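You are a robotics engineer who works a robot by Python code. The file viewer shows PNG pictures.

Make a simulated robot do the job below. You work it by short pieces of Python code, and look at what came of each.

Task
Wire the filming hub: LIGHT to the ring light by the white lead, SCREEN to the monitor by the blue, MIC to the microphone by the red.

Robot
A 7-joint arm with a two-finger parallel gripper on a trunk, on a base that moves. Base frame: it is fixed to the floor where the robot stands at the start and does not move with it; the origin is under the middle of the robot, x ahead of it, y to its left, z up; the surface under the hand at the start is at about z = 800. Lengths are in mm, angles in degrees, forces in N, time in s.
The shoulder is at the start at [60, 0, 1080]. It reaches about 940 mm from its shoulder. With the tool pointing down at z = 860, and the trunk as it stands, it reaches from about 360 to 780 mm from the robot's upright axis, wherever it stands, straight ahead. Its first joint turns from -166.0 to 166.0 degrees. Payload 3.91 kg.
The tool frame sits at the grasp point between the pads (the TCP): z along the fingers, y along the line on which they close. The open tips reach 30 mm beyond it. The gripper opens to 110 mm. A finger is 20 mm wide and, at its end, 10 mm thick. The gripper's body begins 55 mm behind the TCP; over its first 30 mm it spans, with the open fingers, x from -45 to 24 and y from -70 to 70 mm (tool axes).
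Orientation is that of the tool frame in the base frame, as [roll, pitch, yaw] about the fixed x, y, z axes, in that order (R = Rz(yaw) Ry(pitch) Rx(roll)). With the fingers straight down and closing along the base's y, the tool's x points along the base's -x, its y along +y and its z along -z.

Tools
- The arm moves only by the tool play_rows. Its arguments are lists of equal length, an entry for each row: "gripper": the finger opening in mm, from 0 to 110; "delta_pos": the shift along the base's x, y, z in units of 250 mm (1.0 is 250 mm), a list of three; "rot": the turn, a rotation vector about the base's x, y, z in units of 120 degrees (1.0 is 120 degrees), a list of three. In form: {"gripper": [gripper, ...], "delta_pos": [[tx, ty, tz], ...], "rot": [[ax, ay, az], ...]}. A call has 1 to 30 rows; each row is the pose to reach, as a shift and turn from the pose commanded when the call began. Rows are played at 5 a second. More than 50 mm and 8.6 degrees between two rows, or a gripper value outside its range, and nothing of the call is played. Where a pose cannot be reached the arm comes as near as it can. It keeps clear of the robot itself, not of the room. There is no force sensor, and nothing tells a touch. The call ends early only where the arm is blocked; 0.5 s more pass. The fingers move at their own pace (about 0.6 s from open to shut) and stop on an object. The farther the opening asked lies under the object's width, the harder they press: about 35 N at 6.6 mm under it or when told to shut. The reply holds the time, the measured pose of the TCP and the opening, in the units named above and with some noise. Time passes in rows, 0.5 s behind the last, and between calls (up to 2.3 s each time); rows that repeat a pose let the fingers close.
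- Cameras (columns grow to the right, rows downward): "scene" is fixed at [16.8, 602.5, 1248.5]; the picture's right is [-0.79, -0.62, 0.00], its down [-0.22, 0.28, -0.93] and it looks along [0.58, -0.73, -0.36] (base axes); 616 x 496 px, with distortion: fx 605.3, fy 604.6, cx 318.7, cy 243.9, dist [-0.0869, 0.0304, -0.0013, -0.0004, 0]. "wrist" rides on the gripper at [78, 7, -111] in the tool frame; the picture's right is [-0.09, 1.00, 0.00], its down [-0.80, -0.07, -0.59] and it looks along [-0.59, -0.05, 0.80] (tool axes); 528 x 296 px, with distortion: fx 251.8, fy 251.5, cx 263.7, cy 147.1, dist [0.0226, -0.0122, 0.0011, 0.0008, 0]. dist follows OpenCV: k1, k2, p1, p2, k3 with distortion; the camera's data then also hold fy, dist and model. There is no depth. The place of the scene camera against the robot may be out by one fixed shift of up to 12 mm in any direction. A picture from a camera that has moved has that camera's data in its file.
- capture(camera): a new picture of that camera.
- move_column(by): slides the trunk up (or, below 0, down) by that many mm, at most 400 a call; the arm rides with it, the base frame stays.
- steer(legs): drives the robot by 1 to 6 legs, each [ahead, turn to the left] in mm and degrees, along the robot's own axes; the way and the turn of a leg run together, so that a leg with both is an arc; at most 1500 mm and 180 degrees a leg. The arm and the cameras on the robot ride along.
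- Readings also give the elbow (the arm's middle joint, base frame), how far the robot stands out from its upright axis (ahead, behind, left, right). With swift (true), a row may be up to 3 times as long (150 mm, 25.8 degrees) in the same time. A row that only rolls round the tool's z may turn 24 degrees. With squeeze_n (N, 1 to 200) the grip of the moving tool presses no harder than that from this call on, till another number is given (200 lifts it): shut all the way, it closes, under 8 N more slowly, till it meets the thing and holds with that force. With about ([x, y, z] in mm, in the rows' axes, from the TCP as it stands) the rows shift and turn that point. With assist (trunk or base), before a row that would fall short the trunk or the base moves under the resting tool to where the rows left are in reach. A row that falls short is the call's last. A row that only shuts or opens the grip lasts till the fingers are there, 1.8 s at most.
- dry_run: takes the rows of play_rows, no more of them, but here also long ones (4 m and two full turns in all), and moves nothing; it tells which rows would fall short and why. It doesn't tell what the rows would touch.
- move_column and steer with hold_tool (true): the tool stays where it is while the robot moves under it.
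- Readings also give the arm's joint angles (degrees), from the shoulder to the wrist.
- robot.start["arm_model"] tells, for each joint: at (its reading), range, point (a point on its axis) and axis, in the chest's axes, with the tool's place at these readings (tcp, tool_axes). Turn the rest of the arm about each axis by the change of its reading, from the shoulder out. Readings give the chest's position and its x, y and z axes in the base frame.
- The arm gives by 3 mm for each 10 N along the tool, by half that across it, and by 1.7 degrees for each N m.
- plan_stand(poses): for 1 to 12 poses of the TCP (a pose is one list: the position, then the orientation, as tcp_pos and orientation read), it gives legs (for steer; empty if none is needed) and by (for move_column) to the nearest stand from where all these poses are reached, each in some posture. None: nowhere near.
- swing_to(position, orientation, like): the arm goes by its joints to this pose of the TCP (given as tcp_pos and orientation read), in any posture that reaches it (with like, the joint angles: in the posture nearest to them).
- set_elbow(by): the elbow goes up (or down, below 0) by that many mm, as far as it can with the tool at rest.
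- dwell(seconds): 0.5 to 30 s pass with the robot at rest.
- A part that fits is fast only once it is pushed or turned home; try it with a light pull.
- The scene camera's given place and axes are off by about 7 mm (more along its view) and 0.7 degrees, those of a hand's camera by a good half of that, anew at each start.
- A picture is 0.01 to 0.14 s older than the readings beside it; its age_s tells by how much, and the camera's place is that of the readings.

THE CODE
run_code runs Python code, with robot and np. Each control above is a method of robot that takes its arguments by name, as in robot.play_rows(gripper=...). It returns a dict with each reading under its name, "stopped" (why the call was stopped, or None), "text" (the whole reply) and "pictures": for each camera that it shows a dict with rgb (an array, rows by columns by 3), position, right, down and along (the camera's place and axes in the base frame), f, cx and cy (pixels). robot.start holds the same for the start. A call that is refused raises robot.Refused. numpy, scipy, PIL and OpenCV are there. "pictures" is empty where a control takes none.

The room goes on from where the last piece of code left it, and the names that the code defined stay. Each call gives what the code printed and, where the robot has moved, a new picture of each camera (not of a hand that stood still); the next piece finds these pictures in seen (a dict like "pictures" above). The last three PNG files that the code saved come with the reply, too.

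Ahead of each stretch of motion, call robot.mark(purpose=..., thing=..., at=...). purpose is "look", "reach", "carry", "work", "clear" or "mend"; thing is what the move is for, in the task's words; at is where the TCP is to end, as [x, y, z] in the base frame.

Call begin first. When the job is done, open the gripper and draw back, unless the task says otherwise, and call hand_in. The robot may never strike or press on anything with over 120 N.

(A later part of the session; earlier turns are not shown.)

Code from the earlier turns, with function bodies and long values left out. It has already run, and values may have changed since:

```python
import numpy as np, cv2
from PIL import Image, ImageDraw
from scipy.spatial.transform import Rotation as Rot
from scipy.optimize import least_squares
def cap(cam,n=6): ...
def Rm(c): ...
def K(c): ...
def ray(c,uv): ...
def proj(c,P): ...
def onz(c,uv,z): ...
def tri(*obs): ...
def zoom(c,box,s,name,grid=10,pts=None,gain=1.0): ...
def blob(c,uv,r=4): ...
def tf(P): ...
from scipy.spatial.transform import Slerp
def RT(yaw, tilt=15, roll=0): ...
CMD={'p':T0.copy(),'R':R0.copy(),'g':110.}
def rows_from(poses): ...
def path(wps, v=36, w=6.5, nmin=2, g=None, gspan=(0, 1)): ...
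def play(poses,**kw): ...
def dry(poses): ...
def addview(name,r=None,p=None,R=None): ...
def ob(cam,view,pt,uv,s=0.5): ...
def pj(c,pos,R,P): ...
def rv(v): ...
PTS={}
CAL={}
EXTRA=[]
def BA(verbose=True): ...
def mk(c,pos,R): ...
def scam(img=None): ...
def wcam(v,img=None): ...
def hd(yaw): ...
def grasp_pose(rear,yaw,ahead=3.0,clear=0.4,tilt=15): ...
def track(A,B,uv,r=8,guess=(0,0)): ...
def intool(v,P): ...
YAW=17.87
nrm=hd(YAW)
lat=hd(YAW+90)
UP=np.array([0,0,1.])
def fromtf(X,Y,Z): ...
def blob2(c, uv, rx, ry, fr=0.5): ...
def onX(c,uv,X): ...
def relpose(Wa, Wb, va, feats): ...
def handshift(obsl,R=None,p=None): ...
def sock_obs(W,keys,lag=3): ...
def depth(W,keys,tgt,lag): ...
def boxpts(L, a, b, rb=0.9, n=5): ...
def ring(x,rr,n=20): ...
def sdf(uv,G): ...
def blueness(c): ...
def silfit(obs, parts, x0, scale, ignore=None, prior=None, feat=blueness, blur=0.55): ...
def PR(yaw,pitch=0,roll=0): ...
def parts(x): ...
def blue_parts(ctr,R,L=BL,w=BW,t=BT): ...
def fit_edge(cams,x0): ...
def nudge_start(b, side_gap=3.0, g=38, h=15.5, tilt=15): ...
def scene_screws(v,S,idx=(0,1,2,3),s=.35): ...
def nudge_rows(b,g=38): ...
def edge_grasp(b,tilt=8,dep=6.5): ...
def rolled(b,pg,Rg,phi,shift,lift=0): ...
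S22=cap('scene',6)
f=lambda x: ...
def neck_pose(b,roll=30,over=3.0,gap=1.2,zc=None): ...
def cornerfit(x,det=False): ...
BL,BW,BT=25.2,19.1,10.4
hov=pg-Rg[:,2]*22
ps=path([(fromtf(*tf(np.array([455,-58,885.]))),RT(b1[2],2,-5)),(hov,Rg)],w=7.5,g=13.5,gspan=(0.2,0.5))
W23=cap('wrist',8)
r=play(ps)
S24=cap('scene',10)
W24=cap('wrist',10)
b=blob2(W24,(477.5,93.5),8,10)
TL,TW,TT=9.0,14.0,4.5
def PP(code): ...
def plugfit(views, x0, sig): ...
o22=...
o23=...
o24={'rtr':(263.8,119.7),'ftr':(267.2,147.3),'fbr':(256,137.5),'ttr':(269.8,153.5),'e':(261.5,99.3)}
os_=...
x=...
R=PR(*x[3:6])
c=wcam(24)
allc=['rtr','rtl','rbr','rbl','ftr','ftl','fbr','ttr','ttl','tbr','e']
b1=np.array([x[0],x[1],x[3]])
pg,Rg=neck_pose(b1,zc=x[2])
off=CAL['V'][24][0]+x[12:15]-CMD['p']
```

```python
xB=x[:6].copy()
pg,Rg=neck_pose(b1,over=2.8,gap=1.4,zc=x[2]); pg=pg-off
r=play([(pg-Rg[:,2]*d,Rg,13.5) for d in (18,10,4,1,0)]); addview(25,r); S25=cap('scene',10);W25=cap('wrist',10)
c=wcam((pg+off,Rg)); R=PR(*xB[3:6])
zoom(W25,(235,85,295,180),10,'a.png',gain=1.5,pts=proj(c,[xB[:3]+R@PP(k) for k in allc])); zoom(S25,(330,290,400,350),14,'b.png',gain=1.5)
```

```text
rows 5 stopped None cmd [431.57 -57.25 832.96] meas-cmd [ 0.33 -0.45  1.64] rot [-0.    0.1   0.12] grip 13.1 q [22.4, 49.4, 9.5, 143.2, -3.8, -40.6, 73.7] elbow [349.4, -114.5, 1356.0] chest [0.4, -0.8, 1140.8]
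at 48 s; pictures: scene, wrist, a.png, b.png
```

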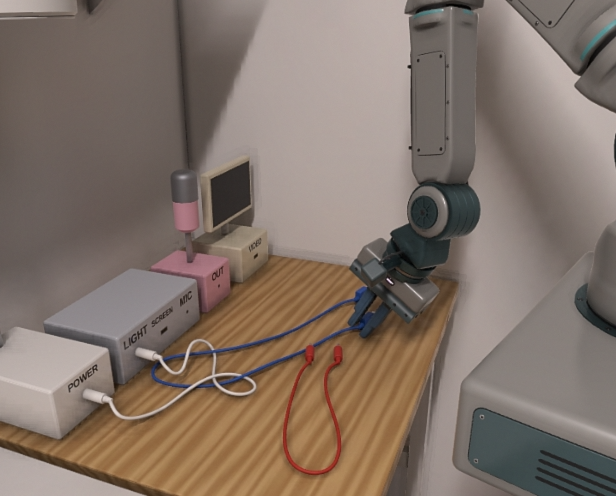

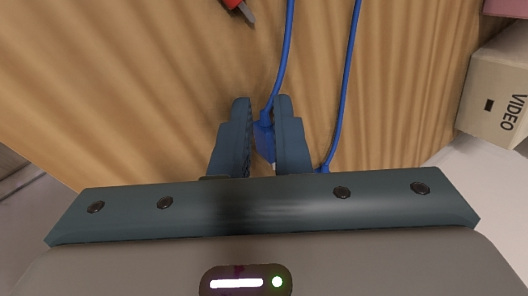

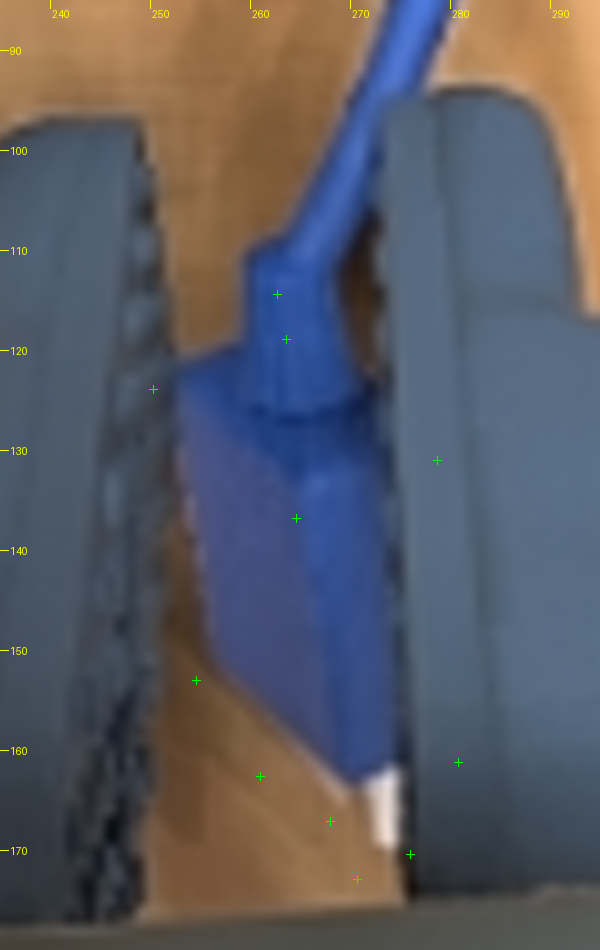

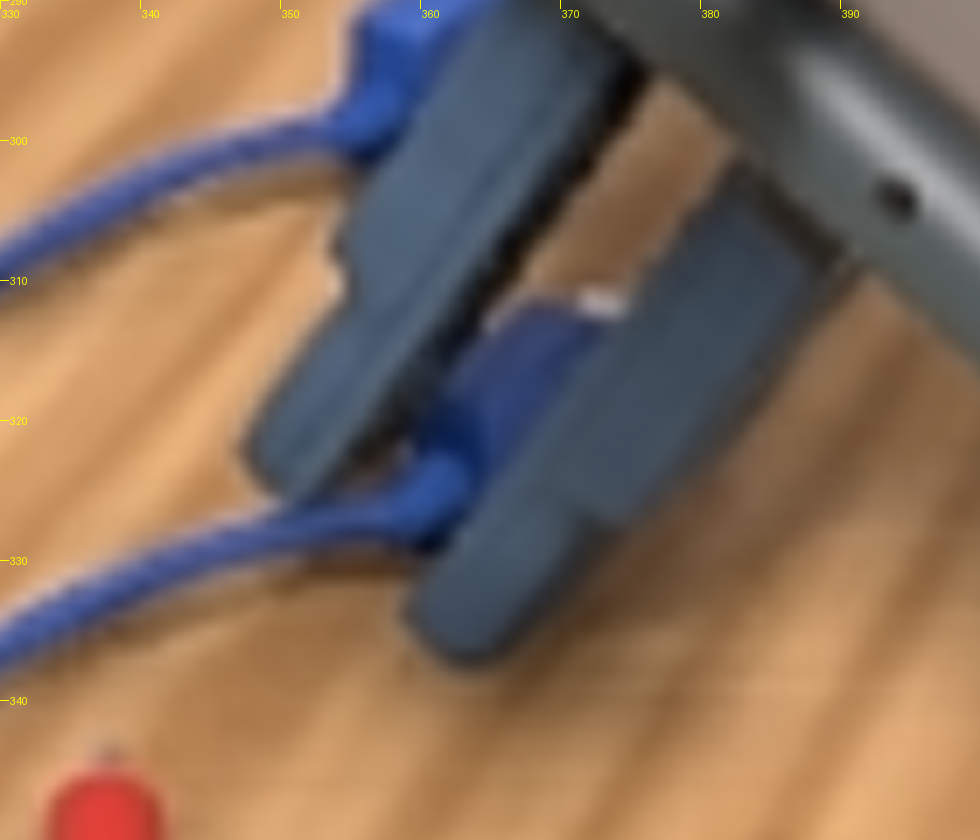

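```python
scene_screws(25,S25,(0,1,3),.3)
b=blob2(W25,(488.5,105),8,10); print(b,proj(wcam(25),PTS['VIDEO'])); ob('W',25,'VIDEO',b[0],.3)
BA(False); p,R=CAL['V'][25]; print(p-CMD['p'],Rot.from_matrix(R@CMD['R'].T).as_rotvec(degrees=True))
Rp=PR(*xB[3:6]); print('rear face centre in tool',R.T@(xB[:3]-Rp[:,0]*BL/2-p))
print('plug in scene',track(S22,S25,(361,326),3)-(361,326))
o25={'rtr':(265.6,133.2),'ftr':(270.0,164.6),'fbr':(256.6,151.3),'rbr':(252.3,121.6),'e':(263.7,111)}
x2=plugfit([(wcam(25),.01,o25)],xB,np.array([1,1,.2,2,1,1])); print(R.T@(x2[:3]-PR(*x2[3:6])[:,0]*BL/2-p))
zoom(W25,(235,85,295,180),10,'a.png',gain=1.5,pts=proj(wcam(25),[xB[:3]+Rp@PP(k) for k in allc]))
```

```text
screws [ 1.1   0.15  1.21  0.26  0.83 -0.07]
(array([488.48, 104.77]), array([ 9.38, 12.38])) [[488.78 105.06]]
cost 42.79702653160282 mount [  77.16    8.76 -112.22] [ 0.42 -0.56  0.22] +- [0.35 0.18 0.5  0.06 0.1  0.09] scene [ -3.38 -11.25  -9.04  -0.03   0.19  -0.04] g [ 23.38 -63.84  25.12  45.88   9.75  29.97 800.56   0.76] +- [0.28 0.48 0.12 0.11 0.2  0.37 0.67 0.15]
big [('S', None, 'tc', array([-0.72, -1.48])), ('S', 24, ('f', 1, 1, 13.3), array([-0.19,  1.15]))]
[-0.72 -0.63  1.09] [ 0.02 -0.01  0.15]
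rear face centre in tool [-10.1    0.57  28.  ]
plug in scene [-1.42  0.69]
fit [446.85 -80.22 810.11 -87.81  -1.73  -0.3 ] shifts [-0.  0. -0.] cost 2.376446579607416
[-10.28   0.98  28.64]
at 48 s; pictures: a.png
```

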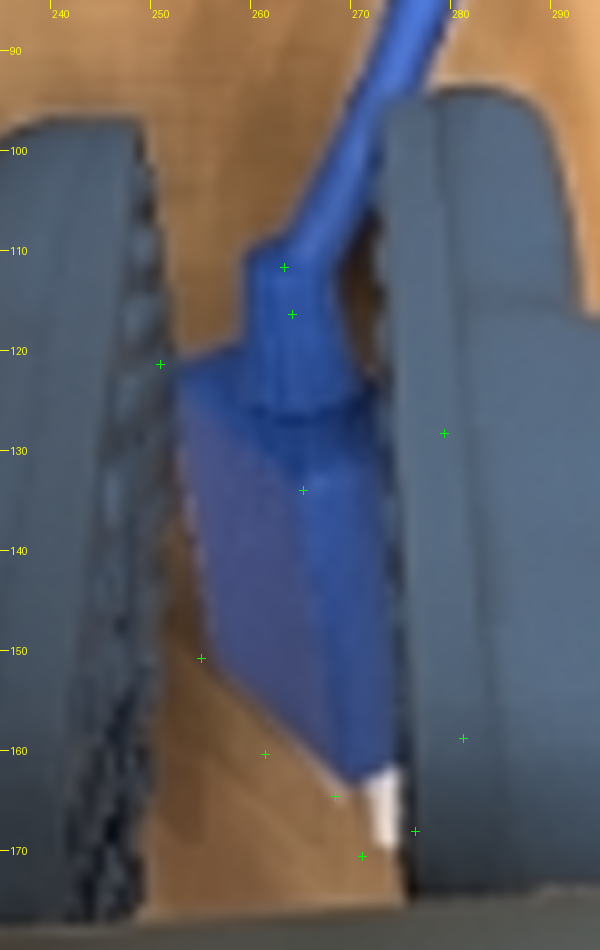

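```python
pg2=CMD['p']+Rg@np.array([1.1,0.5,0.9])
r=play([(pg2,Rg,13.5),(pg2,Rg,10),(pg2,Rg,0)]); addview(26,r); S26=cap('scene',10);W26=cap('wrist',10)
zoom(W26,(235,85,295,180),10,'a.png',gain=1.8); zoom(S26,(330,290,400,350),14,'b.png',gain=1.5)
```

```text
rows 3 stopped None cmd [432.42 -56.12 832.43] meas-cmd [ 0.18 -0.28  2.87] rot [-0.39 -0.21  0.12] grip 5.8 q [21.9, 49.4, 9.5, 143.0, -3.3, -40.7, 73.6] elbow [354.0, -111.8, 1356.9] chest [0.4, -0.6, 1140.7]
at 49 s; pictures: scene, wrist, a.png, b.png
```

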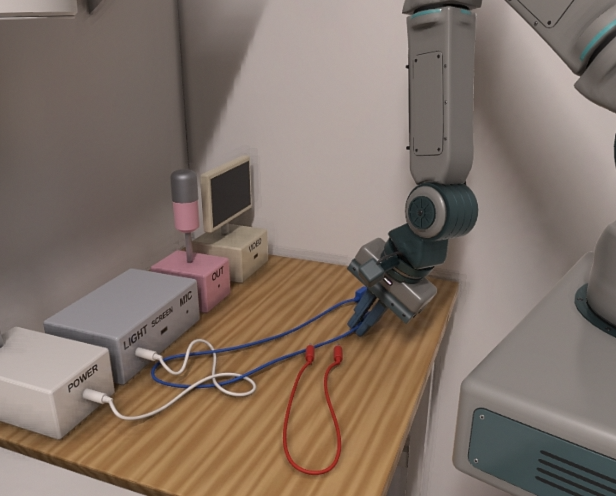

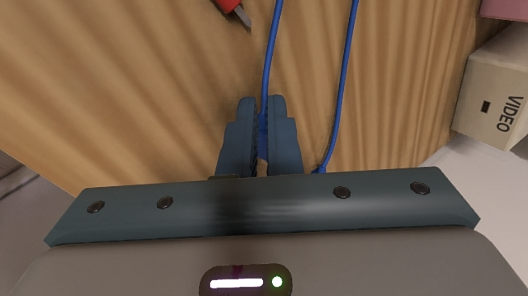

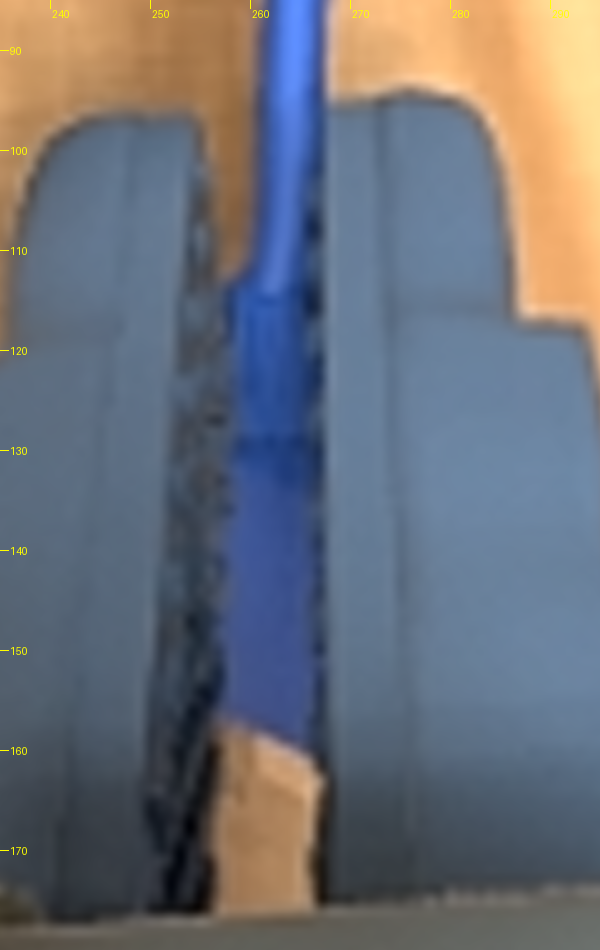

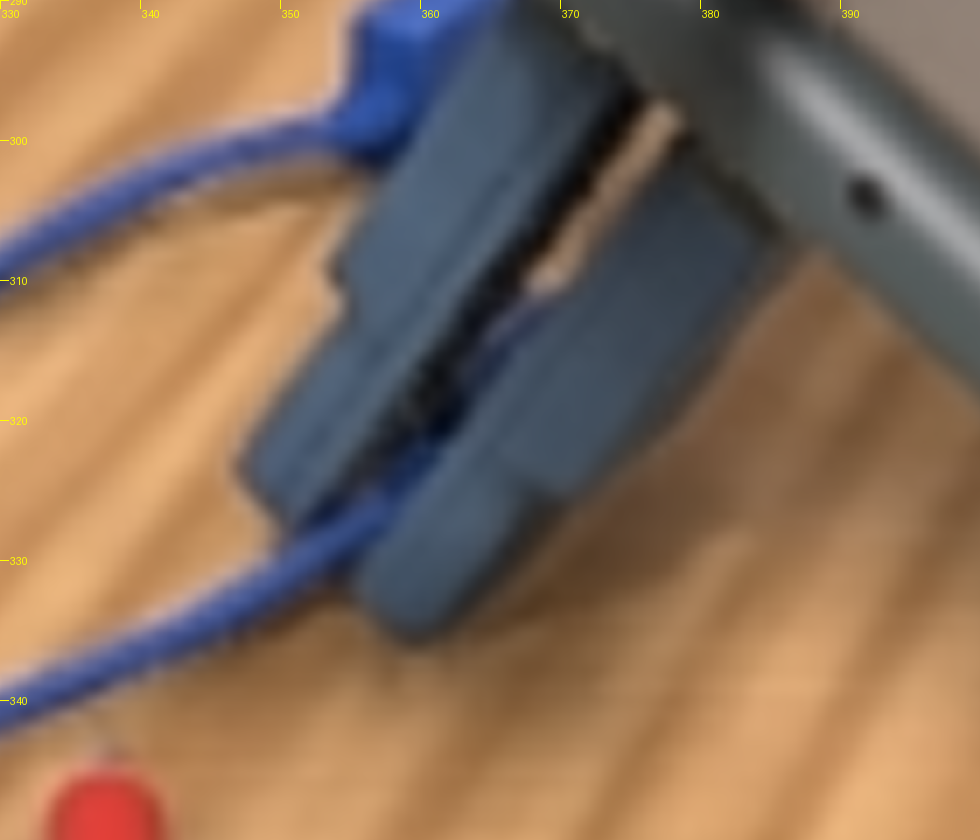

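```python
def poly_tri(cw,uvs,cs,spoly):
    # for hand-picture points on a lead, find where their rays meet the lead's trace in the scene picture
    from scipy.interpolate import splprep,splev
    tck,_=splprep(np.array(spoly,float).T,s=0,k=3); Q=np.array(splev(np.linspace(0,1,400),tck)).T
    for uv in uvs:
        zs=np.arange(800,850,.5); P=np.array([onz(cw,uv,z) for z in zs]); U=proj(cs,P)
        d=np.linalg.norm(U[:,None]-Q[None],axis=2).min(1); i=[k for k in range(len(zs)) if d[k]<1 and d[k]<=d[max(k-1,0)] and d[k]<=d[min(k+1,len(zs)-1)]]
        print(uv,[tf(P[k]).round(0) for k in i])
poly_tri(wcam(14),[(275,45),(255,29),(228,37),(205,56),(185,75),(155,80),(132,68),(128,48),(140,30)],scam(),[(171,360),(177,369),(186,375.5),(192,369),(194.5,352),(197,342),(203,339),(210,343),(214,352),(214,365),(212.5,376)])
Rmid=RT(8,0,-20); pmid=fromtf(545,-135,893)
ps=path([(CMD['p']+np.array([6,2,30]),RT(b1[2]+3,0,27)),(fromtf(480,-185,890),RT(-45,0,5)),(pmid,Rmid)],v=26,w=7); dry(ps); print(len(ps))
```

```text
(275, 45) [array([573.,  21., 824.])]
(255, 29) [array([567.,  12., 816.]), array([556.,  13., 838.])]
(228, 37) [array([572.,  -4., 813.]), array([570.,  -3., 816.])]
(205, 56) [array([574., -16., 826.])]
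(185, 75) [array([579., -27., 834.]), array([579., -27., 834.]), array([572., -23., 844.])]
(155, 80) [array([604., -63., 800.]), array([581., -44., 834.])]
(132, 68) [array([579., -59., 823.])]
(128, 48) [array([575., -64., 809.])]
(140, 30) [array([569., -56., 800.]), array([569., -56., 802.])]
every row is in reach
21
at 49 s; pictures: scene, wrist
```

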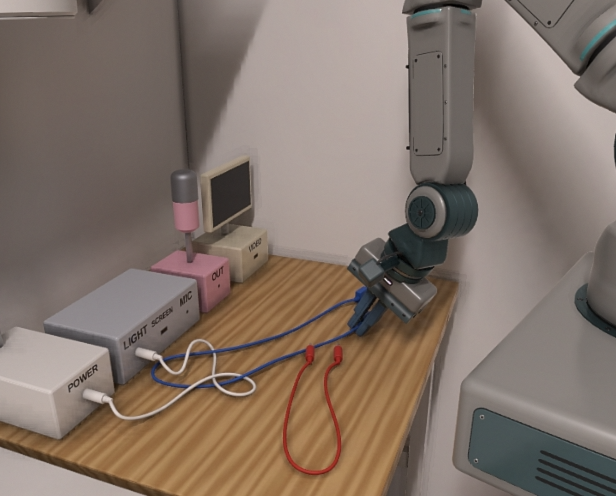

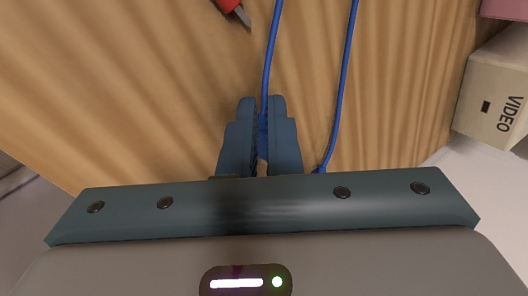

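```python
robot.mark(purpose='carry',thing='blue lead to SCREEN of the hub',at=[577,158,845])
r=play(ps); addview(27,r); S27=cap('scene',12);W27=cap('wrist',10)
zoom(W27,(235,85,295,180),10,'a.png',gain=1.5); 
u=proj(scam(),CMD['p']+CMD['R']@np.array([-20,0,28]))[0]; print(u)
zoom(S27,(u[0]-35,u[1]-35,u[0]+45,u[1]+30),15,'b.png',gain=1.5)
```

```text
rows 21 stopped None cmd [560.13  38.75 893.  ] meas-cmd [-0.03  0.05 -0.1 ] rot [-0.01  0.1  -0.2 ] grip 5.8 q [-4.1, 47.0, 10.9, 104.8, -46.5, 40.2, 43.1] elbow [363.3, 29.4, 1371.2] chest [0.9, -0.5, 1140.7]
[246.65 287.63]
at 53 s; pictures: scene, wrist, a.png, b.png
```

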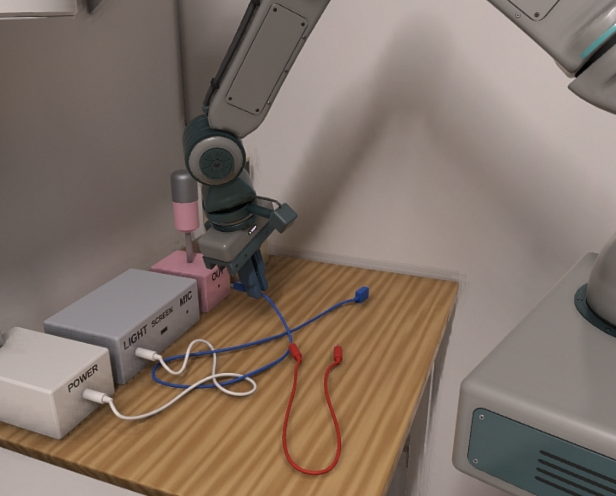

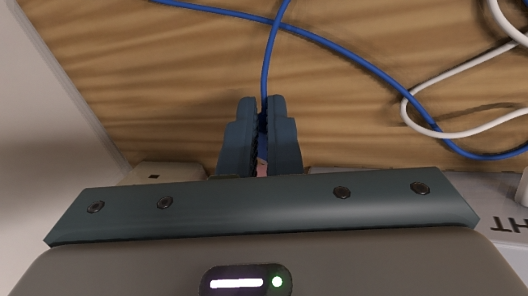

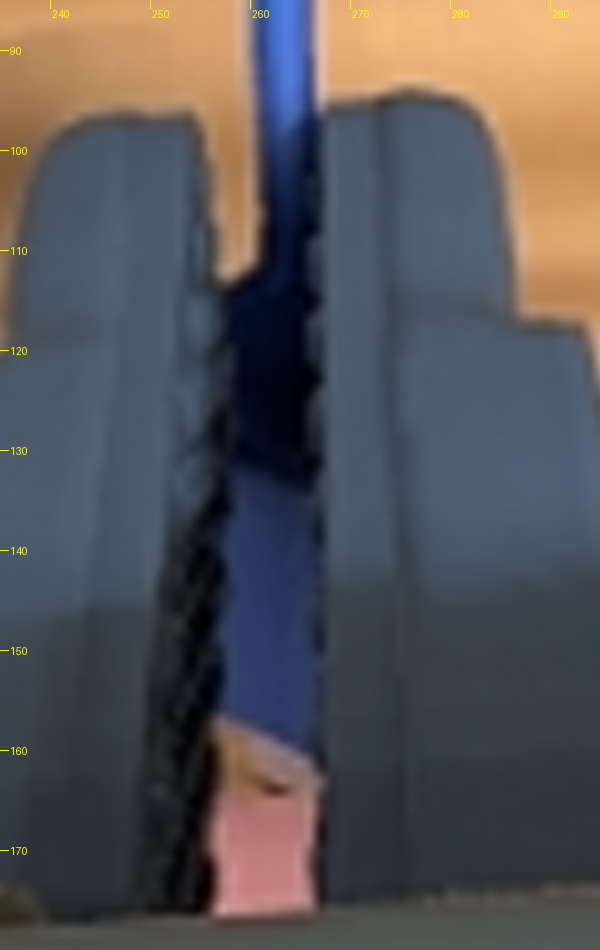

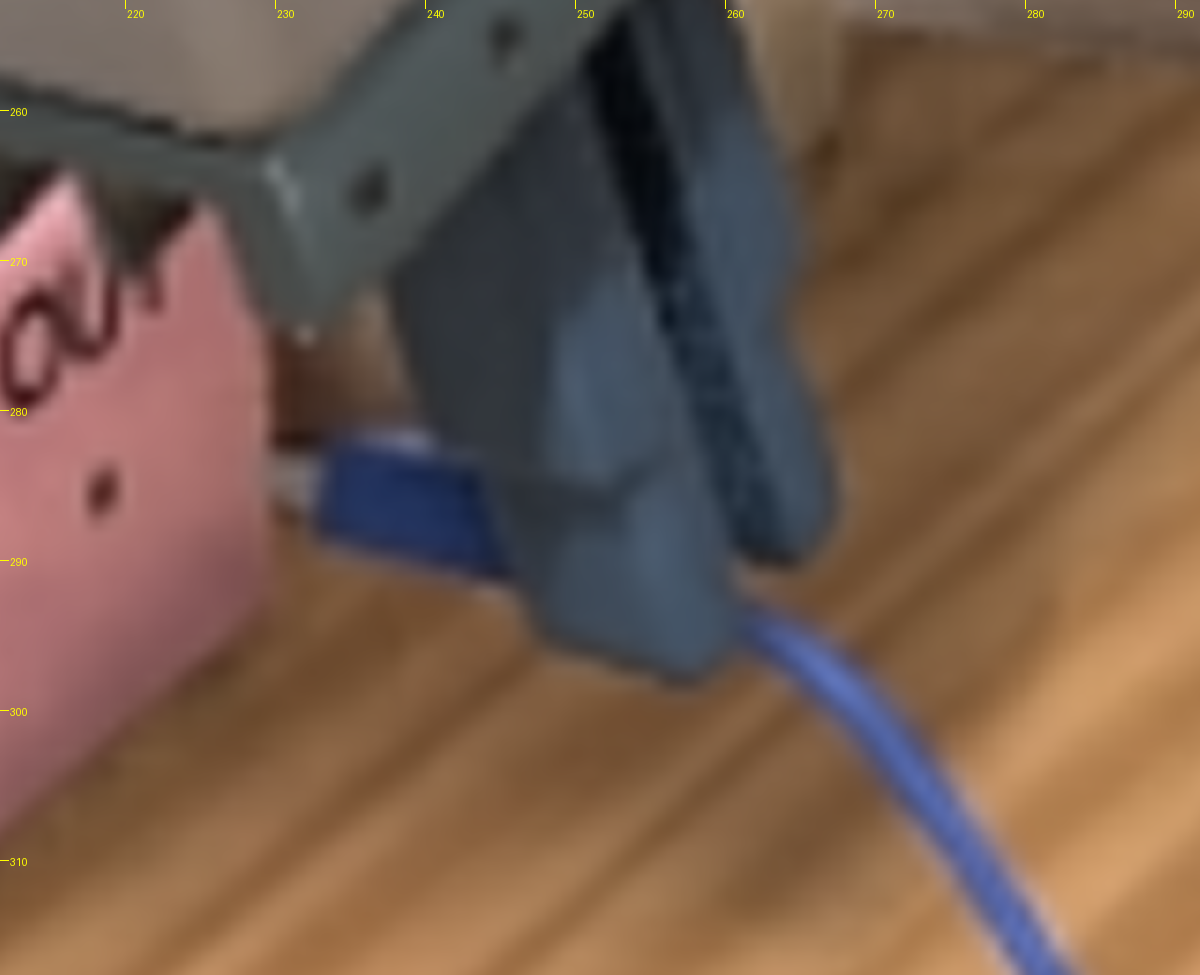

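```python
W27b=cap('wrist',30); S27b=cap('scene',30)
scene_screws(27,S27b,(2,3),.3)
b=blob2(W27b,(154,176.5),9,3.5); print(b,proj(wcam(27),PTS['VIDEO']))
BA(False); print(CAL['V'][27][0]-CMD['p'])
I=Image.new('RGB',(1200,1120)); I.paste(zoom(W26,(250,105,275,175),16,None,gain=1.6,grid=5),(0,0)); I.paste(zoom(W27b,(250,105,275,175),16,None,gain=1.6,grid=5),(400,0)); 
g=dict(W27b); g['rgb']=255*(W27b['rgb']/255)**0.5; I.paste(zoom(g,(250,105,275,175),16,None,grid=5),(800,0)); I.save('a.png')
g=dict(S27b); g['rgb']=255*(S27b['rgb']/160)**0.8; zoom(g,(222,274,254,298),45,'b.png',grid=2)
```

```text
screws [-0.52 -0.8  -0.54 -0.68]
(array([153.55, 176.09]), array([10.62,  3.38])) [[153.27 176.33]]
cost 44.97835970845804 mount [  77.13    8.76 -112.31] [ 0.42 -0.55  0.22] +- [0.35 0.18 0.49 0.06 0.1  0.09] scene [ -3.49 -11.35  -9.19  -0.04   0.19  -0.03] g [ 23.37 -63.92  25.11  45.88   9.74  29.93 800.61   0.77] +- [0.28 0.48 0.11 0.11 0.2  0.37 0.67 0.15]
big [('S', None, 'tc', array([-0.72, -1.45])), ('S', 24, ('f', 1, 1, 13.3), array([-0.21,  1.17]))]
[0.48 0.13 0.7 ]
at 53 s; pictures: a.png, b.png
```

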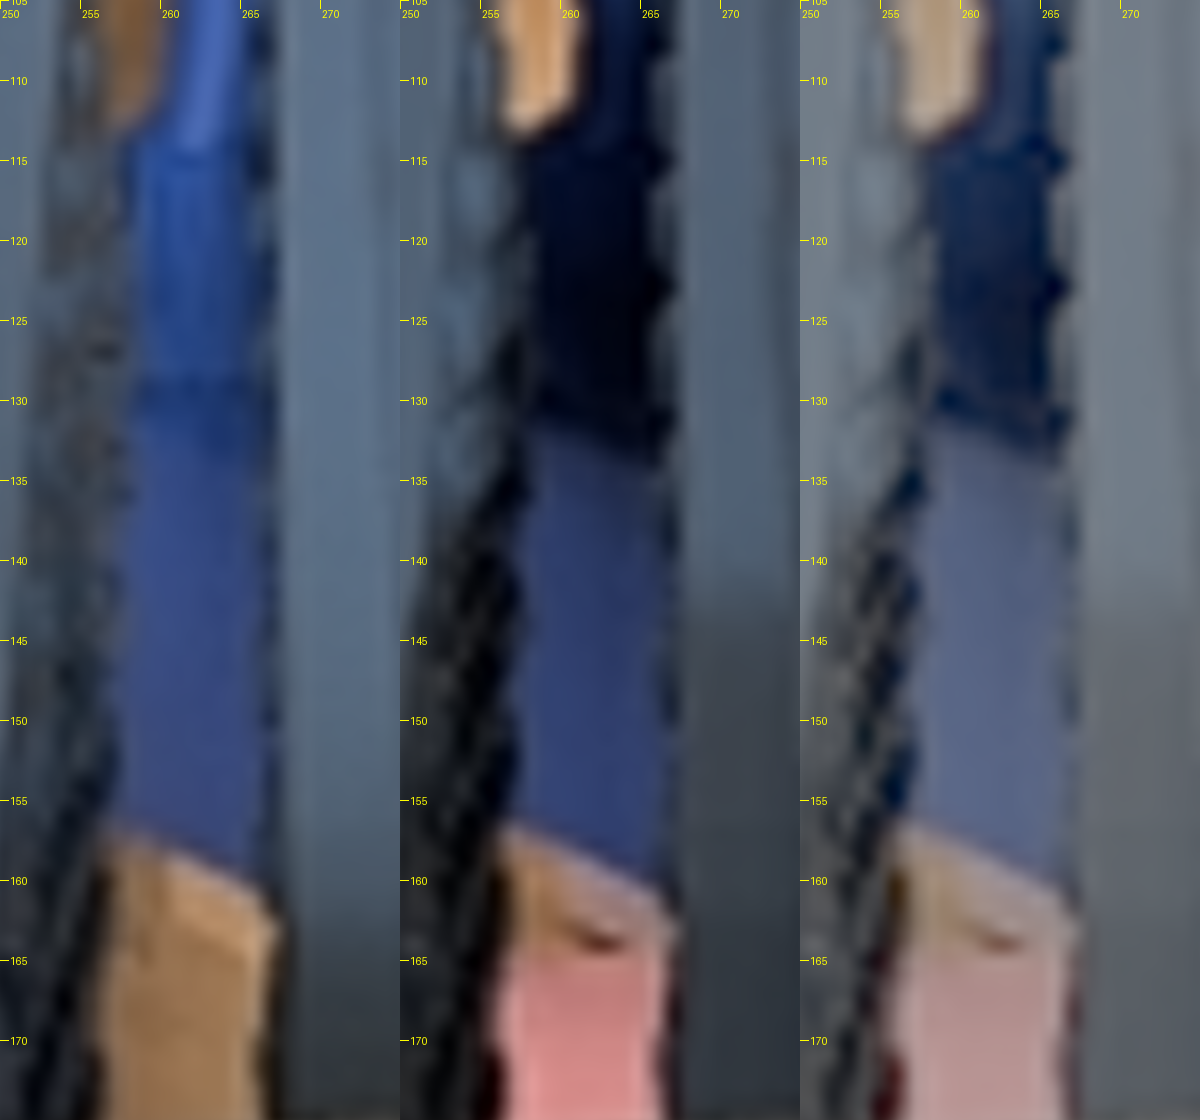

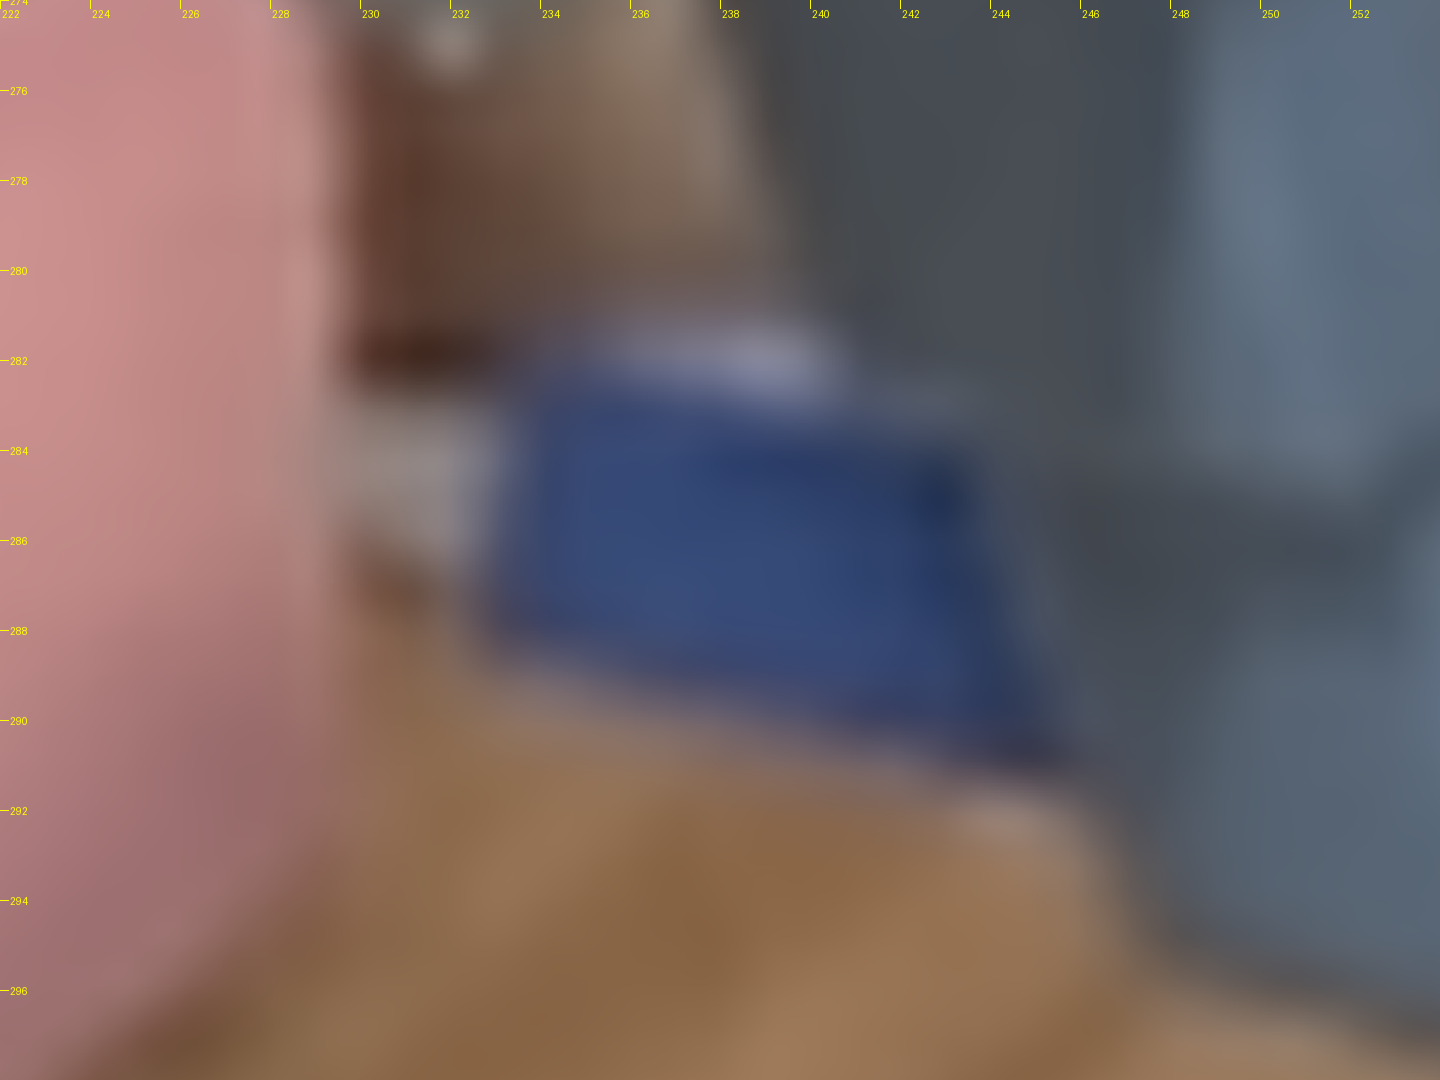

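```python
def vedge(c,u,v0,v1,feat=None):
    # sub-pixel row of the step between rows v0 and v1 in column u
    x=c['rgb'][v0:v1+1,u]; d=x[-1]-x[0]; t=(x-x[0])@d/(d@d); return v0+np.sum(1-np.clip(t,-.1,1.1))-0.5
for W in (W26,W27b):
    e=np.array([(u,vedge(W,u,int(157.3+(u-258)*.45)-2,int(157.3+(u-258)*.45)+3)) for u in range(258,266)]); print(e[:,1],np.polyfit(e[:,0]-262,e[:,1],1))
eF=e
eR=np.array([(u,vedge(W27b,u,int(131.3+(u-259)*.4)-1,int(131.3+(u-259)*.4)+3)) for u in range(259,265)]); print(eR[:,1])
eL=np.array([(u,vedge(S27b,u,int(288.7+(u-234)*.25)-2,int(288.7+(u-234)*.25)+3)) for u in range(234,244)]); print(eL[:,1])
def PQ(code,ins=0.25):
    p=PP(code)
    return p if code[0] in 'te' else p-np.sign(p)*ins
def inhand_R(x): return np.diag([-1.,1,-1])@PR(*x[3:6])   # plug frame in tool axes; yaw=pitch=roll=0: on edge, upright hand
def linefit(items,x0,sig,verbose=True):
    # items: (camera, tool pose, edge (a,b) or point a, uv, sigma); x: rear face centre in tool axes, yaw, pitch, roll
    def res(x,det=False):
        Rp=inhand_R(x); ctr=x[:3]+Rp[:,0]*BL/2; out=[]
        for c,(p,R),k,uv,s in items:
            ks=[k] if isinstance(k,str) else k
            U=pj(c,c['position'],Rm(c),np.array([p+R@(ctr+Rp@PQ(a)) for a in ks]))
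            if len(ks)==1: out+=list((U[0]-uv)/s)
            else:
                d=(U[1]-U[0])/np.linalg.norm(U[1]-U[0]); out+=list(((np.atleast_2d(uv)-U[0])@np.array([-d[1],d[0]]))/s)
        return np.r_[out,(x-x0)/sig]
    so=least_squares(res,x0,loss='soft_l1',f_scale=1.5); C=np.linalg.inv(so.jac.T@so.jac); x=so.x
    tip=lambda x: x[:3]+inhand_R(x)[:,0]*(BL+TL)
    J=np.array([(tip(x+np.eye(6)[i]*1e-3)-tip(x))/1e-3 for i in range(6)]).T
    print('x',x,'+-',np.sqrt(np.diag(C)),'tip',tip(x),'+-',np.sqrt(np.diag(J@C@J.T)),'cost',so.cost)
    if verbose: print(so.fun)
    return x
V=CAL['V'][27]; cw=wcam(27); sc=scam()
it27=[(cw,V,('ftr','fbr'),eF,.2),(cw,V,('rtr','rbr'),eR,.5),(cw,V,('ttr','tbr'),np.array([(260.7,162.4),(265,164.6)]),.5),(cw,V,'e',np.array((261.7,113.3)),.6),
 (sc,V,('ftl','rtl'),eL[::2],.3),(sc,V,('ftr','rtr'),np.array([(236,282.5),(240,283.2)]),.5),(sc,V,('ftl','ftr'),np.array([(233.4,283.5),(232.7,287)]),.4),(sc,V,('fbr','rbr'),np.array([(238,281.0)]),.6)]
xh=linefit(it27,np.array([-11.3,0,27.5,0,0,-50]),np.array([1,.3,1.2,2,3,20]))
def plugpts(xh,V,keys): Rp=inhand_R(xh); return np.array([V[0]+V[1]@(xh[:3]+Rp[:,0]*BL/2+Rp@PP(k)) for k in keys])
ks=['rtr','rtl','rbr','rbl','ftr','ftl','fbr','fbl','ttr','ttl','tbr','tbl','e']
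I=Image.new('RGB',(1600,1000)); I.paste(zoom(W27b,(240,105,285,175),14,None,gain=1.6,pts=proj(cw,plugpts(xh,V,ks))),(0,0)); I.paste(zoom(S27b,(222,274,254,298),30,None,gain=1.5,pts=proj(sc,plugpts(xh,V,ks))),(630,0)); I.save('a.png')
```

```text
[157.46 157.61 158.13 158.39 158.87 159.31 159.86 160.32] [  0.42 158.95]
[157.36 157.64 157.94 158.34 158.78 159.31 159.88 160.32] [  0.43 158.91]
[131.68 132.03 132.45 132.85 133.16 133.68]
[288.9  289.14 289.5  289.66 289.89 290.07 290.47 290.7  290.89 291.08]
x [-11.71  -0.16  27.3    2.23   2.01 -50.62] +- [0.37 0.24 0.62 1.29 1.12 1.68] tip [-45.86   1.18  28.5 ] +- [0.38 0.84 0.76] cost 8.101268486602574
[-1.38 -0.56  0.15  0.41  0.45  0.13 -0.38 -0.32 -0.14 -0.08 -0.15 -0.19 -0.06 -0.33  2.04  1.72  0.33  2.66 -0.56  0.07 -0.02  0.53  0.56 -0.06 -0.25  0.28
 -0.45  0.07 -0.41 -0.52 -0.17  1.12  0.67 -0.03]
at 53 s; pictures: a.png
```

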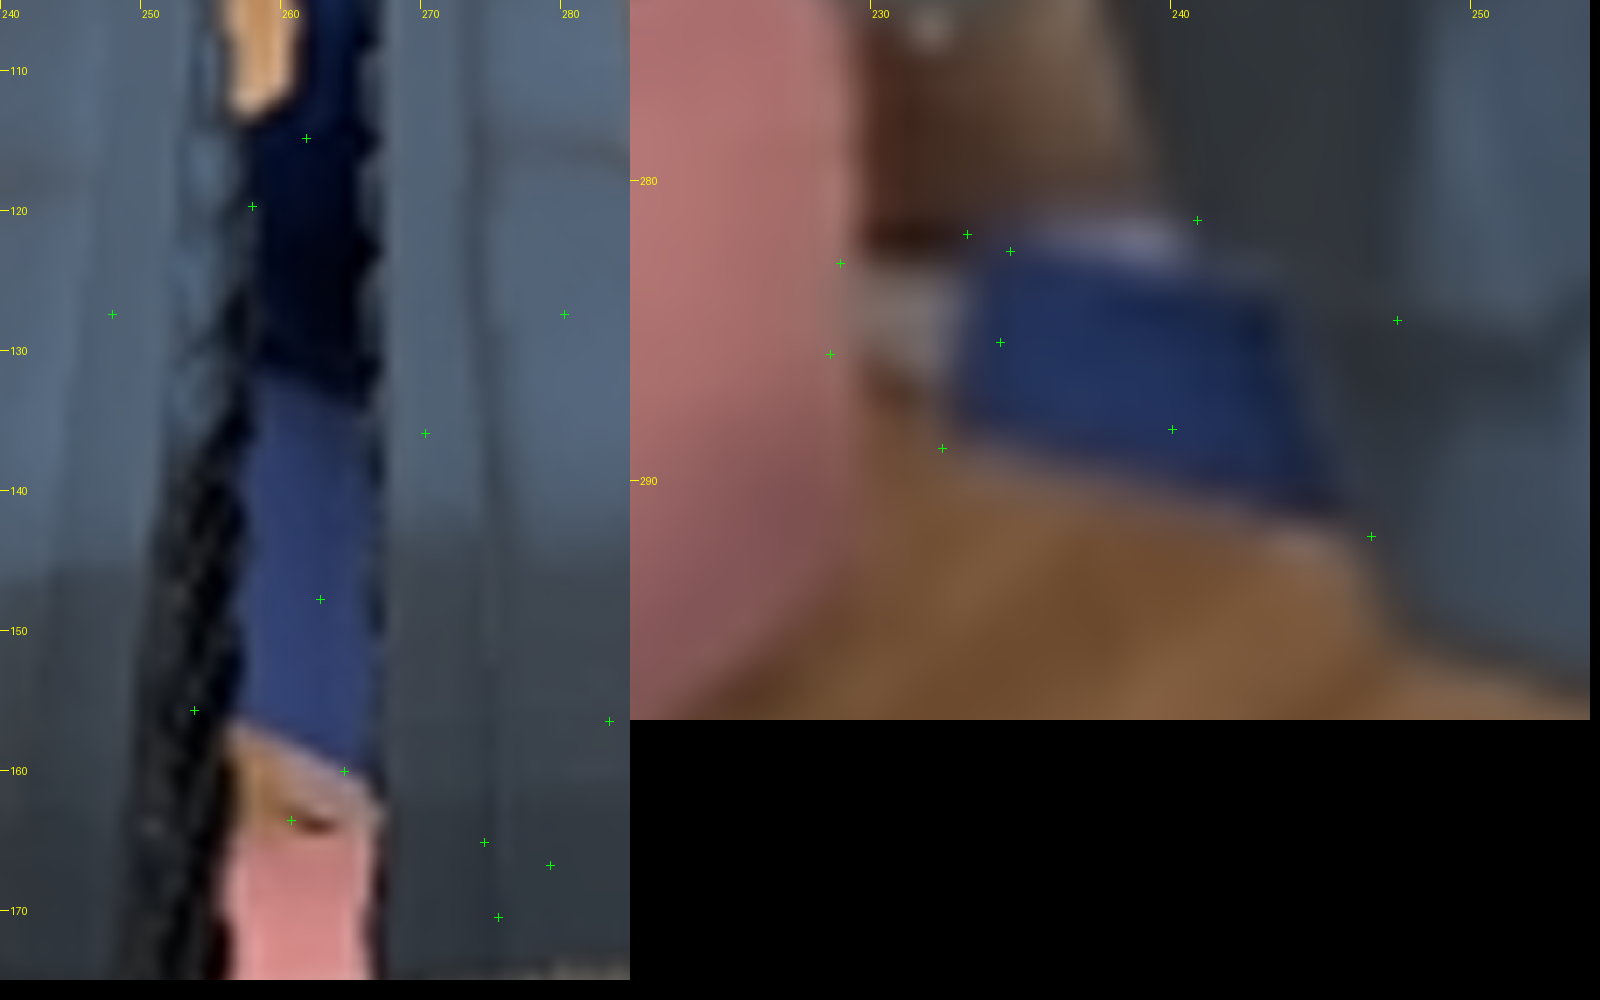

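```python
print(np.round(W26['rgb'][160,256:267].mean(1)),np.round(W26['rgb'][161,256:267].mean(1)),np.round(W27b['rgb'][161,256:267,2]))
PP0=PP
def PP(code):
    if code[0]=='u': p=PP0('t'+code[1:]); p[0]=BL/2; return p     # root of the tongue
    return PP0(code)
def PQ(code,ins=0.25):
    p=PP(code)
    if code[0] in 'ue': return p
    if code[0]=='t': return p-np.array([0.6,0,0])
    return p-np.sign(p)*ins
it27=[(cw,V,('ftr','fbr'),eF[1:],.2)]+it27[1:3]+[(cw,V,'e',np.array((261.7,113.8)),1.0)]+it27[4:]+[(cw,V,('tbr','ubr'),np.array([(260.1,160.5)]),.4)]
xh=linefit(it27,np.array([-11.3,0,27.5,0,0,-50]),np.array([1,.3,1.2,2,3,20]))
def ins_pose(xh,k,gap):
    Rp=inhand_R(xh); R=PR(YAW,0,-90)@Rp.T; tip=xh[:3]+Rp[:,0]*(BL+TL)
    return PTS[k]-nrm*gap-R@tip,R
pe,Ri=ins_pose(xh,'SCREEN',5.5); pe=pe-np.array([0.2,0.1,0.6]); print(tf(pe),tf(CMD['p']),Ri[:,2])
Rm_=Slerp([0,1],Rot.from_matrix([CMD['R'],Ri]))(0.7).as_matrix()
ps=path([(pe+fromtf(-6,-28,26),Rm_),(pe,Ri)],v=20,w=5); dry(ps)
robot.mark(purpose='carry',thing='blue lead to SCREEN of the hub',at=pe.tolist())
r=play(ps); addview(28,r); S28=cap('scene',15);W28=cap('wrist',20)
zoom(W28,(245,135,285,180),22,'a.png',gain=1.6,grid=5); zoom(S28,(100,260,260,390),8,'b.png',gain=1.4)
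```

```text
[15. 34. 65. 66. 67. 85. 91. 90. 81. 61. 41.] [11. 39. 66. 66. 64. 83. 88. 87. 89. 90. 67.] [ 2. 28. 53. 49. 60. 72. 76. 78. 81. 85. 62.]
x [-11.85  -0.08  27.43   1.73   2.26 -50.11] +- [0.38 0.25 0.62 0.67 0.75 1.54] tip [-46.     0.95  28.78] +- [0.39 0.34 0.48] cost 3.2429652439421255
[-0.9  -0.11  0.23  0.36  0.13 -0.3  -0.15 -0.18 -0.08 -0.12 -0.12  0.04 -0.18  0.9   0.72  0.47  1.19 -0.5   0.1  -0.03  0.49  0.49 -0.02 -0.25  0.31 -0.36
 -0.06  0.05 -0.55 -0.26 -0.06  0.87  0.75 -0.01]
[590.25 -32.81 851.55] [ 545. -135.  893.] [ 0.23 -0.6  -0.77]
every row is in reach
rows 8 stopped None cmd [571.84 149.9  851.55] meas-cmd [ 1.26  1.   -0.15] rot [0.11 0.19 0.22] grip 5.8 q [-27.8, 59.0, 3.5, 93.9, -58.2, 52.3, 59.9] elbow [364.3, 163.0, 1305.1] chest [1.3, 0.3, 1138.9]
at 55 s; pictures: scene, wrist, a.png, b.png
```

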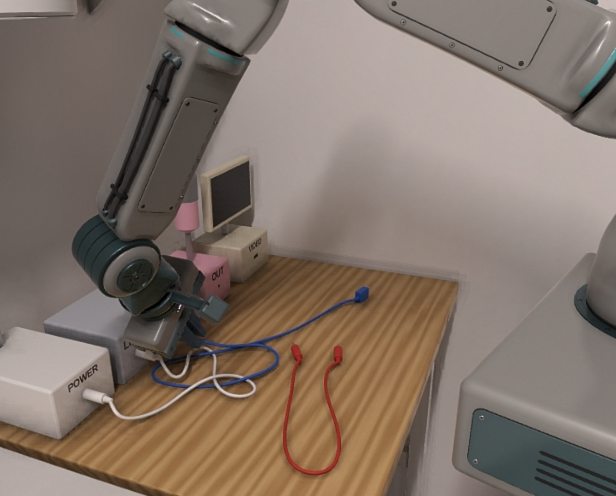

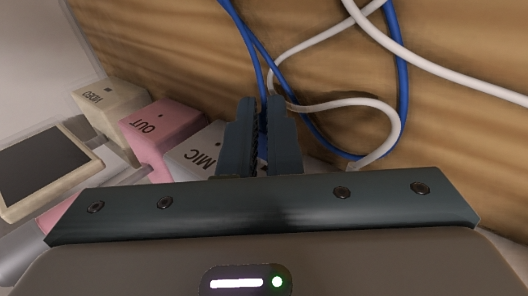

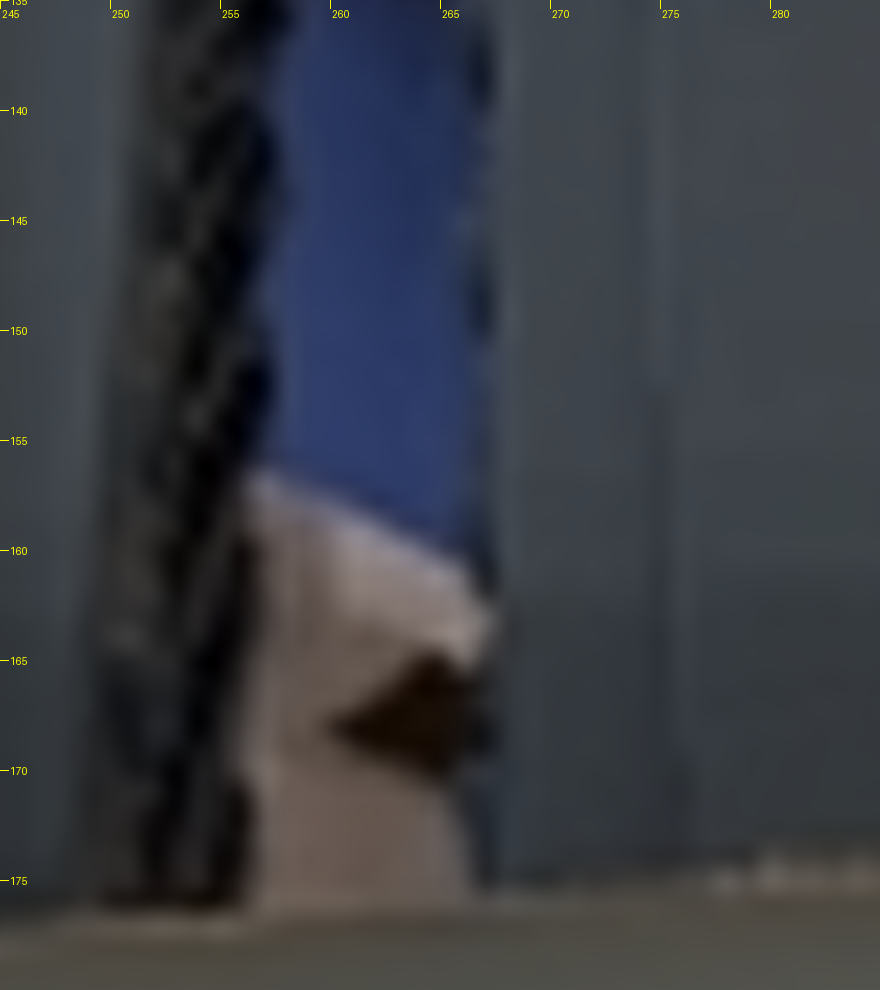

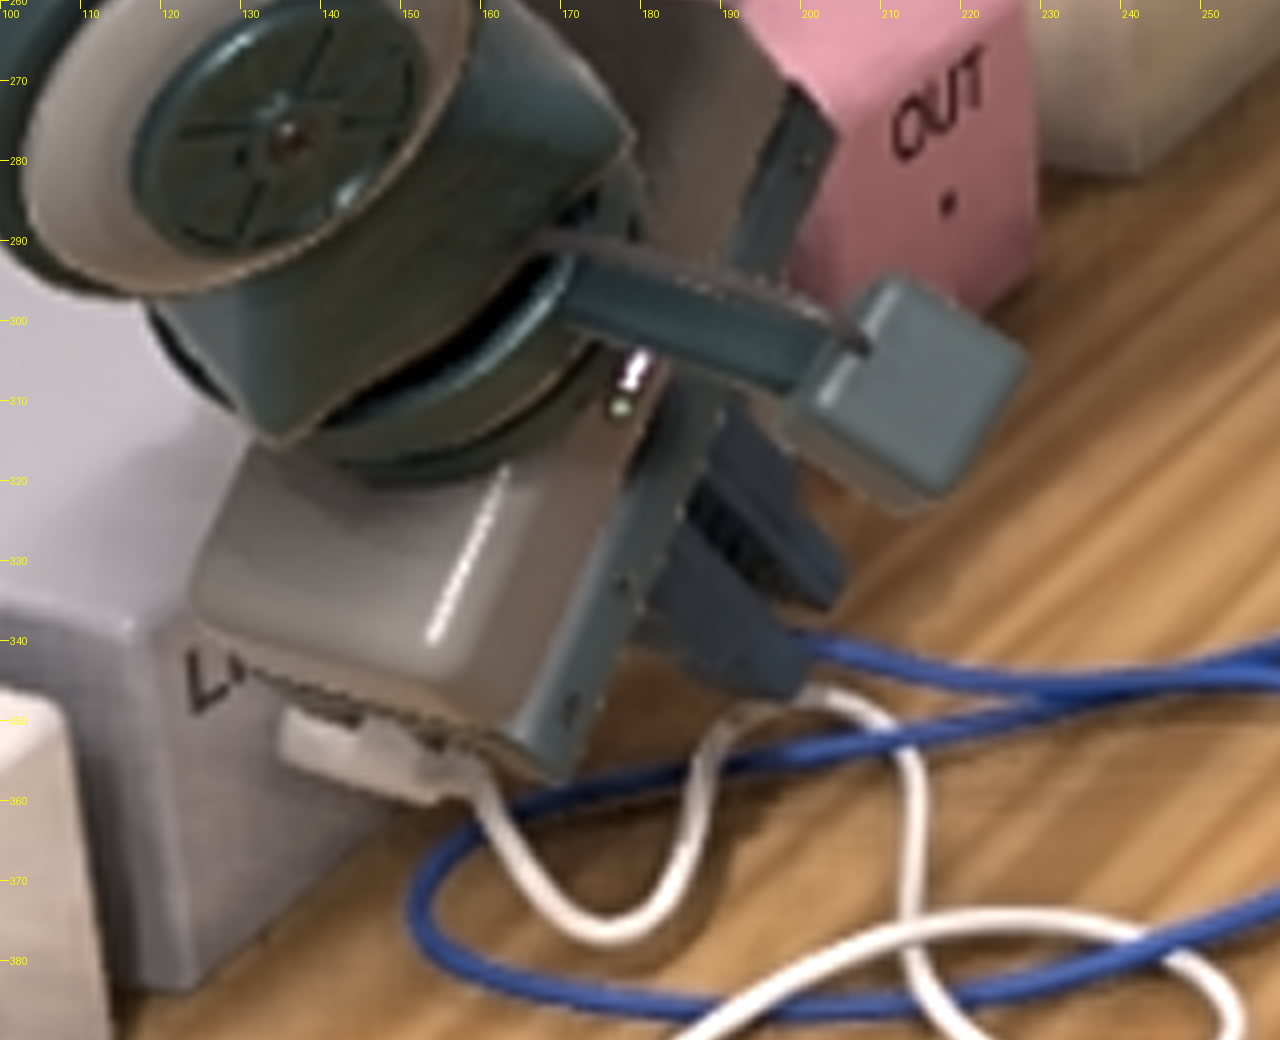

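```python
c=wcam(28)
for k,rx,ry in [('MIC',5,5),('OUT',4,4),('VIDEO',6,5)]:
    u=proj(c,PTS[k])[0]; b=blob2(W28,u,rx,ry,.45); print(k,u,b); ob('W',28,k,b[0],.2)
scene_screws(28,S28,(0,2,3),.5)
# the slot's top right corner, from three views
SC=lambda k,sy,sz: PTS[k]+lat*7.85*sy+UP*3.1*sz
PTS['SCtr']=SC('SCREEN',-1,1); ob('W',28,'SCtr',(259.3,168.1),.3); ob('W',4,'SCtr',(55.7,170.7),.4); ob('W',14,'SCtr',(172.7,152.9),.4)
EXTRA.append(lambda d:(tf(d['P']['SCtr']-d['P']['SCREEN'])-np.array([0,-7.85,3.1]))/np.array([.1,.25,.2]))
BA(False); V28=CAL['V'][28]; print(tf(V28[0]-CMD['p']),Rot.from_matrix(V28[1]@CMD['R'].T).as_rotvec(degrees=True),tf(PTS['SCtr']-PTS['SCREEN']))
V=CAL['V'][27]; cw=wcam(27); sc=scam(); it27=[((cw if i[0]['f']<300 else sc),V)+i[2:] for i in it27]
eT=np.array([(u,vedge(W28,u,int(169+(u-261)*.45)-1,int(169+(u-261)*.45)+3)) for u in range(262,266)]); print(eT)
xh=linefit(it27+[(cw,V,('ttr','tbr'),np.array([(264.8,164.55)]),.3)],np.array([-11.3,0,27.5,0,0,-50]),np.array([1,.3,1.2,2,3,20]),False)
def offset(xh,V,k):
    Rp=inhand_R(xh); tip=V[0]+V[1]@(xh[:3]+Rp[:,0]*(BL+TL)); e=Rot.from_matrix(PR(YAW).T@V[1]@Rp).as_euler('ZYX',degrees=True)
    print('socket - tip',tf(PTS[k]-tip),'yaw,pitch,roll',e); return PTS[k]-tip
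e=offset(xh,V28,'SCREEN')
zoom(W28,(245,150,290,185),28,'a.png',gain=1.8,grid=5,pts=proj(wcam(28),np.r_[plugpts(xh,V28,['ttr','tbr','tbl','ttl','ubr']),[SC('SCREEN',a,b) for a in(-1,1) for b in(-1,1)]]))
```

```text
MIC [216.88 144.16] (array([217.5 , 143.74]), array([4.75, 2.88]))
OUT [159.5  115.41] (array([159.97, 115.27]), array([3.75, 2.  ]))
VIDEO [107.29  89.71] (array([107.59,  89.26]), array([7.62, 3.62]))
screws [-0.19 -0.56 -0.03  0.15  0.41 -0.79]
cost 47.28660348157662 mount [  77.14    8.78 -112.21] [ 0.42 -0.55  0.24] +- [0.33 0.16 0.46 0.05 0.09 0.08] scene [ -3.46 -11.17  -9.36  -0.05   0.19  -0.04] g [ 23.36 -63.82  25.13  45.87   9.74  29.98 800.49   0.76] +- [0.27 0.44 0.11 0.11 0.2  0.35 0.65 0.15]
big [('S', None, 'tc', array([-0.7 , -1.43])), ('S', 24, ('f', 1, 1, 13.3), array([-0.2 ,  1.14]))]
[0.84 0.17 0.31] [0.03 0.09 0.14] [-0.01 -7.92  3.11]
[[262.   169.58]
 [263.   169.95]
 [264.   170.49]
 [265.   170.9 ]]
x [-11.83  -0.08  27.44   1.72   2.43 -50.35] +- [0.38 0.25 0.62 0.67 0.73 1.55] tip [-45.98   0.95  28.89] +- [0.39 0.34 0.48] cost 3.7088323730958788
socket - tip [ 4.91 -0.27  0.23] yaw,pitch,roll [  0.02   0.2  -90.18]
at 55 s; pictures: a.png
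```

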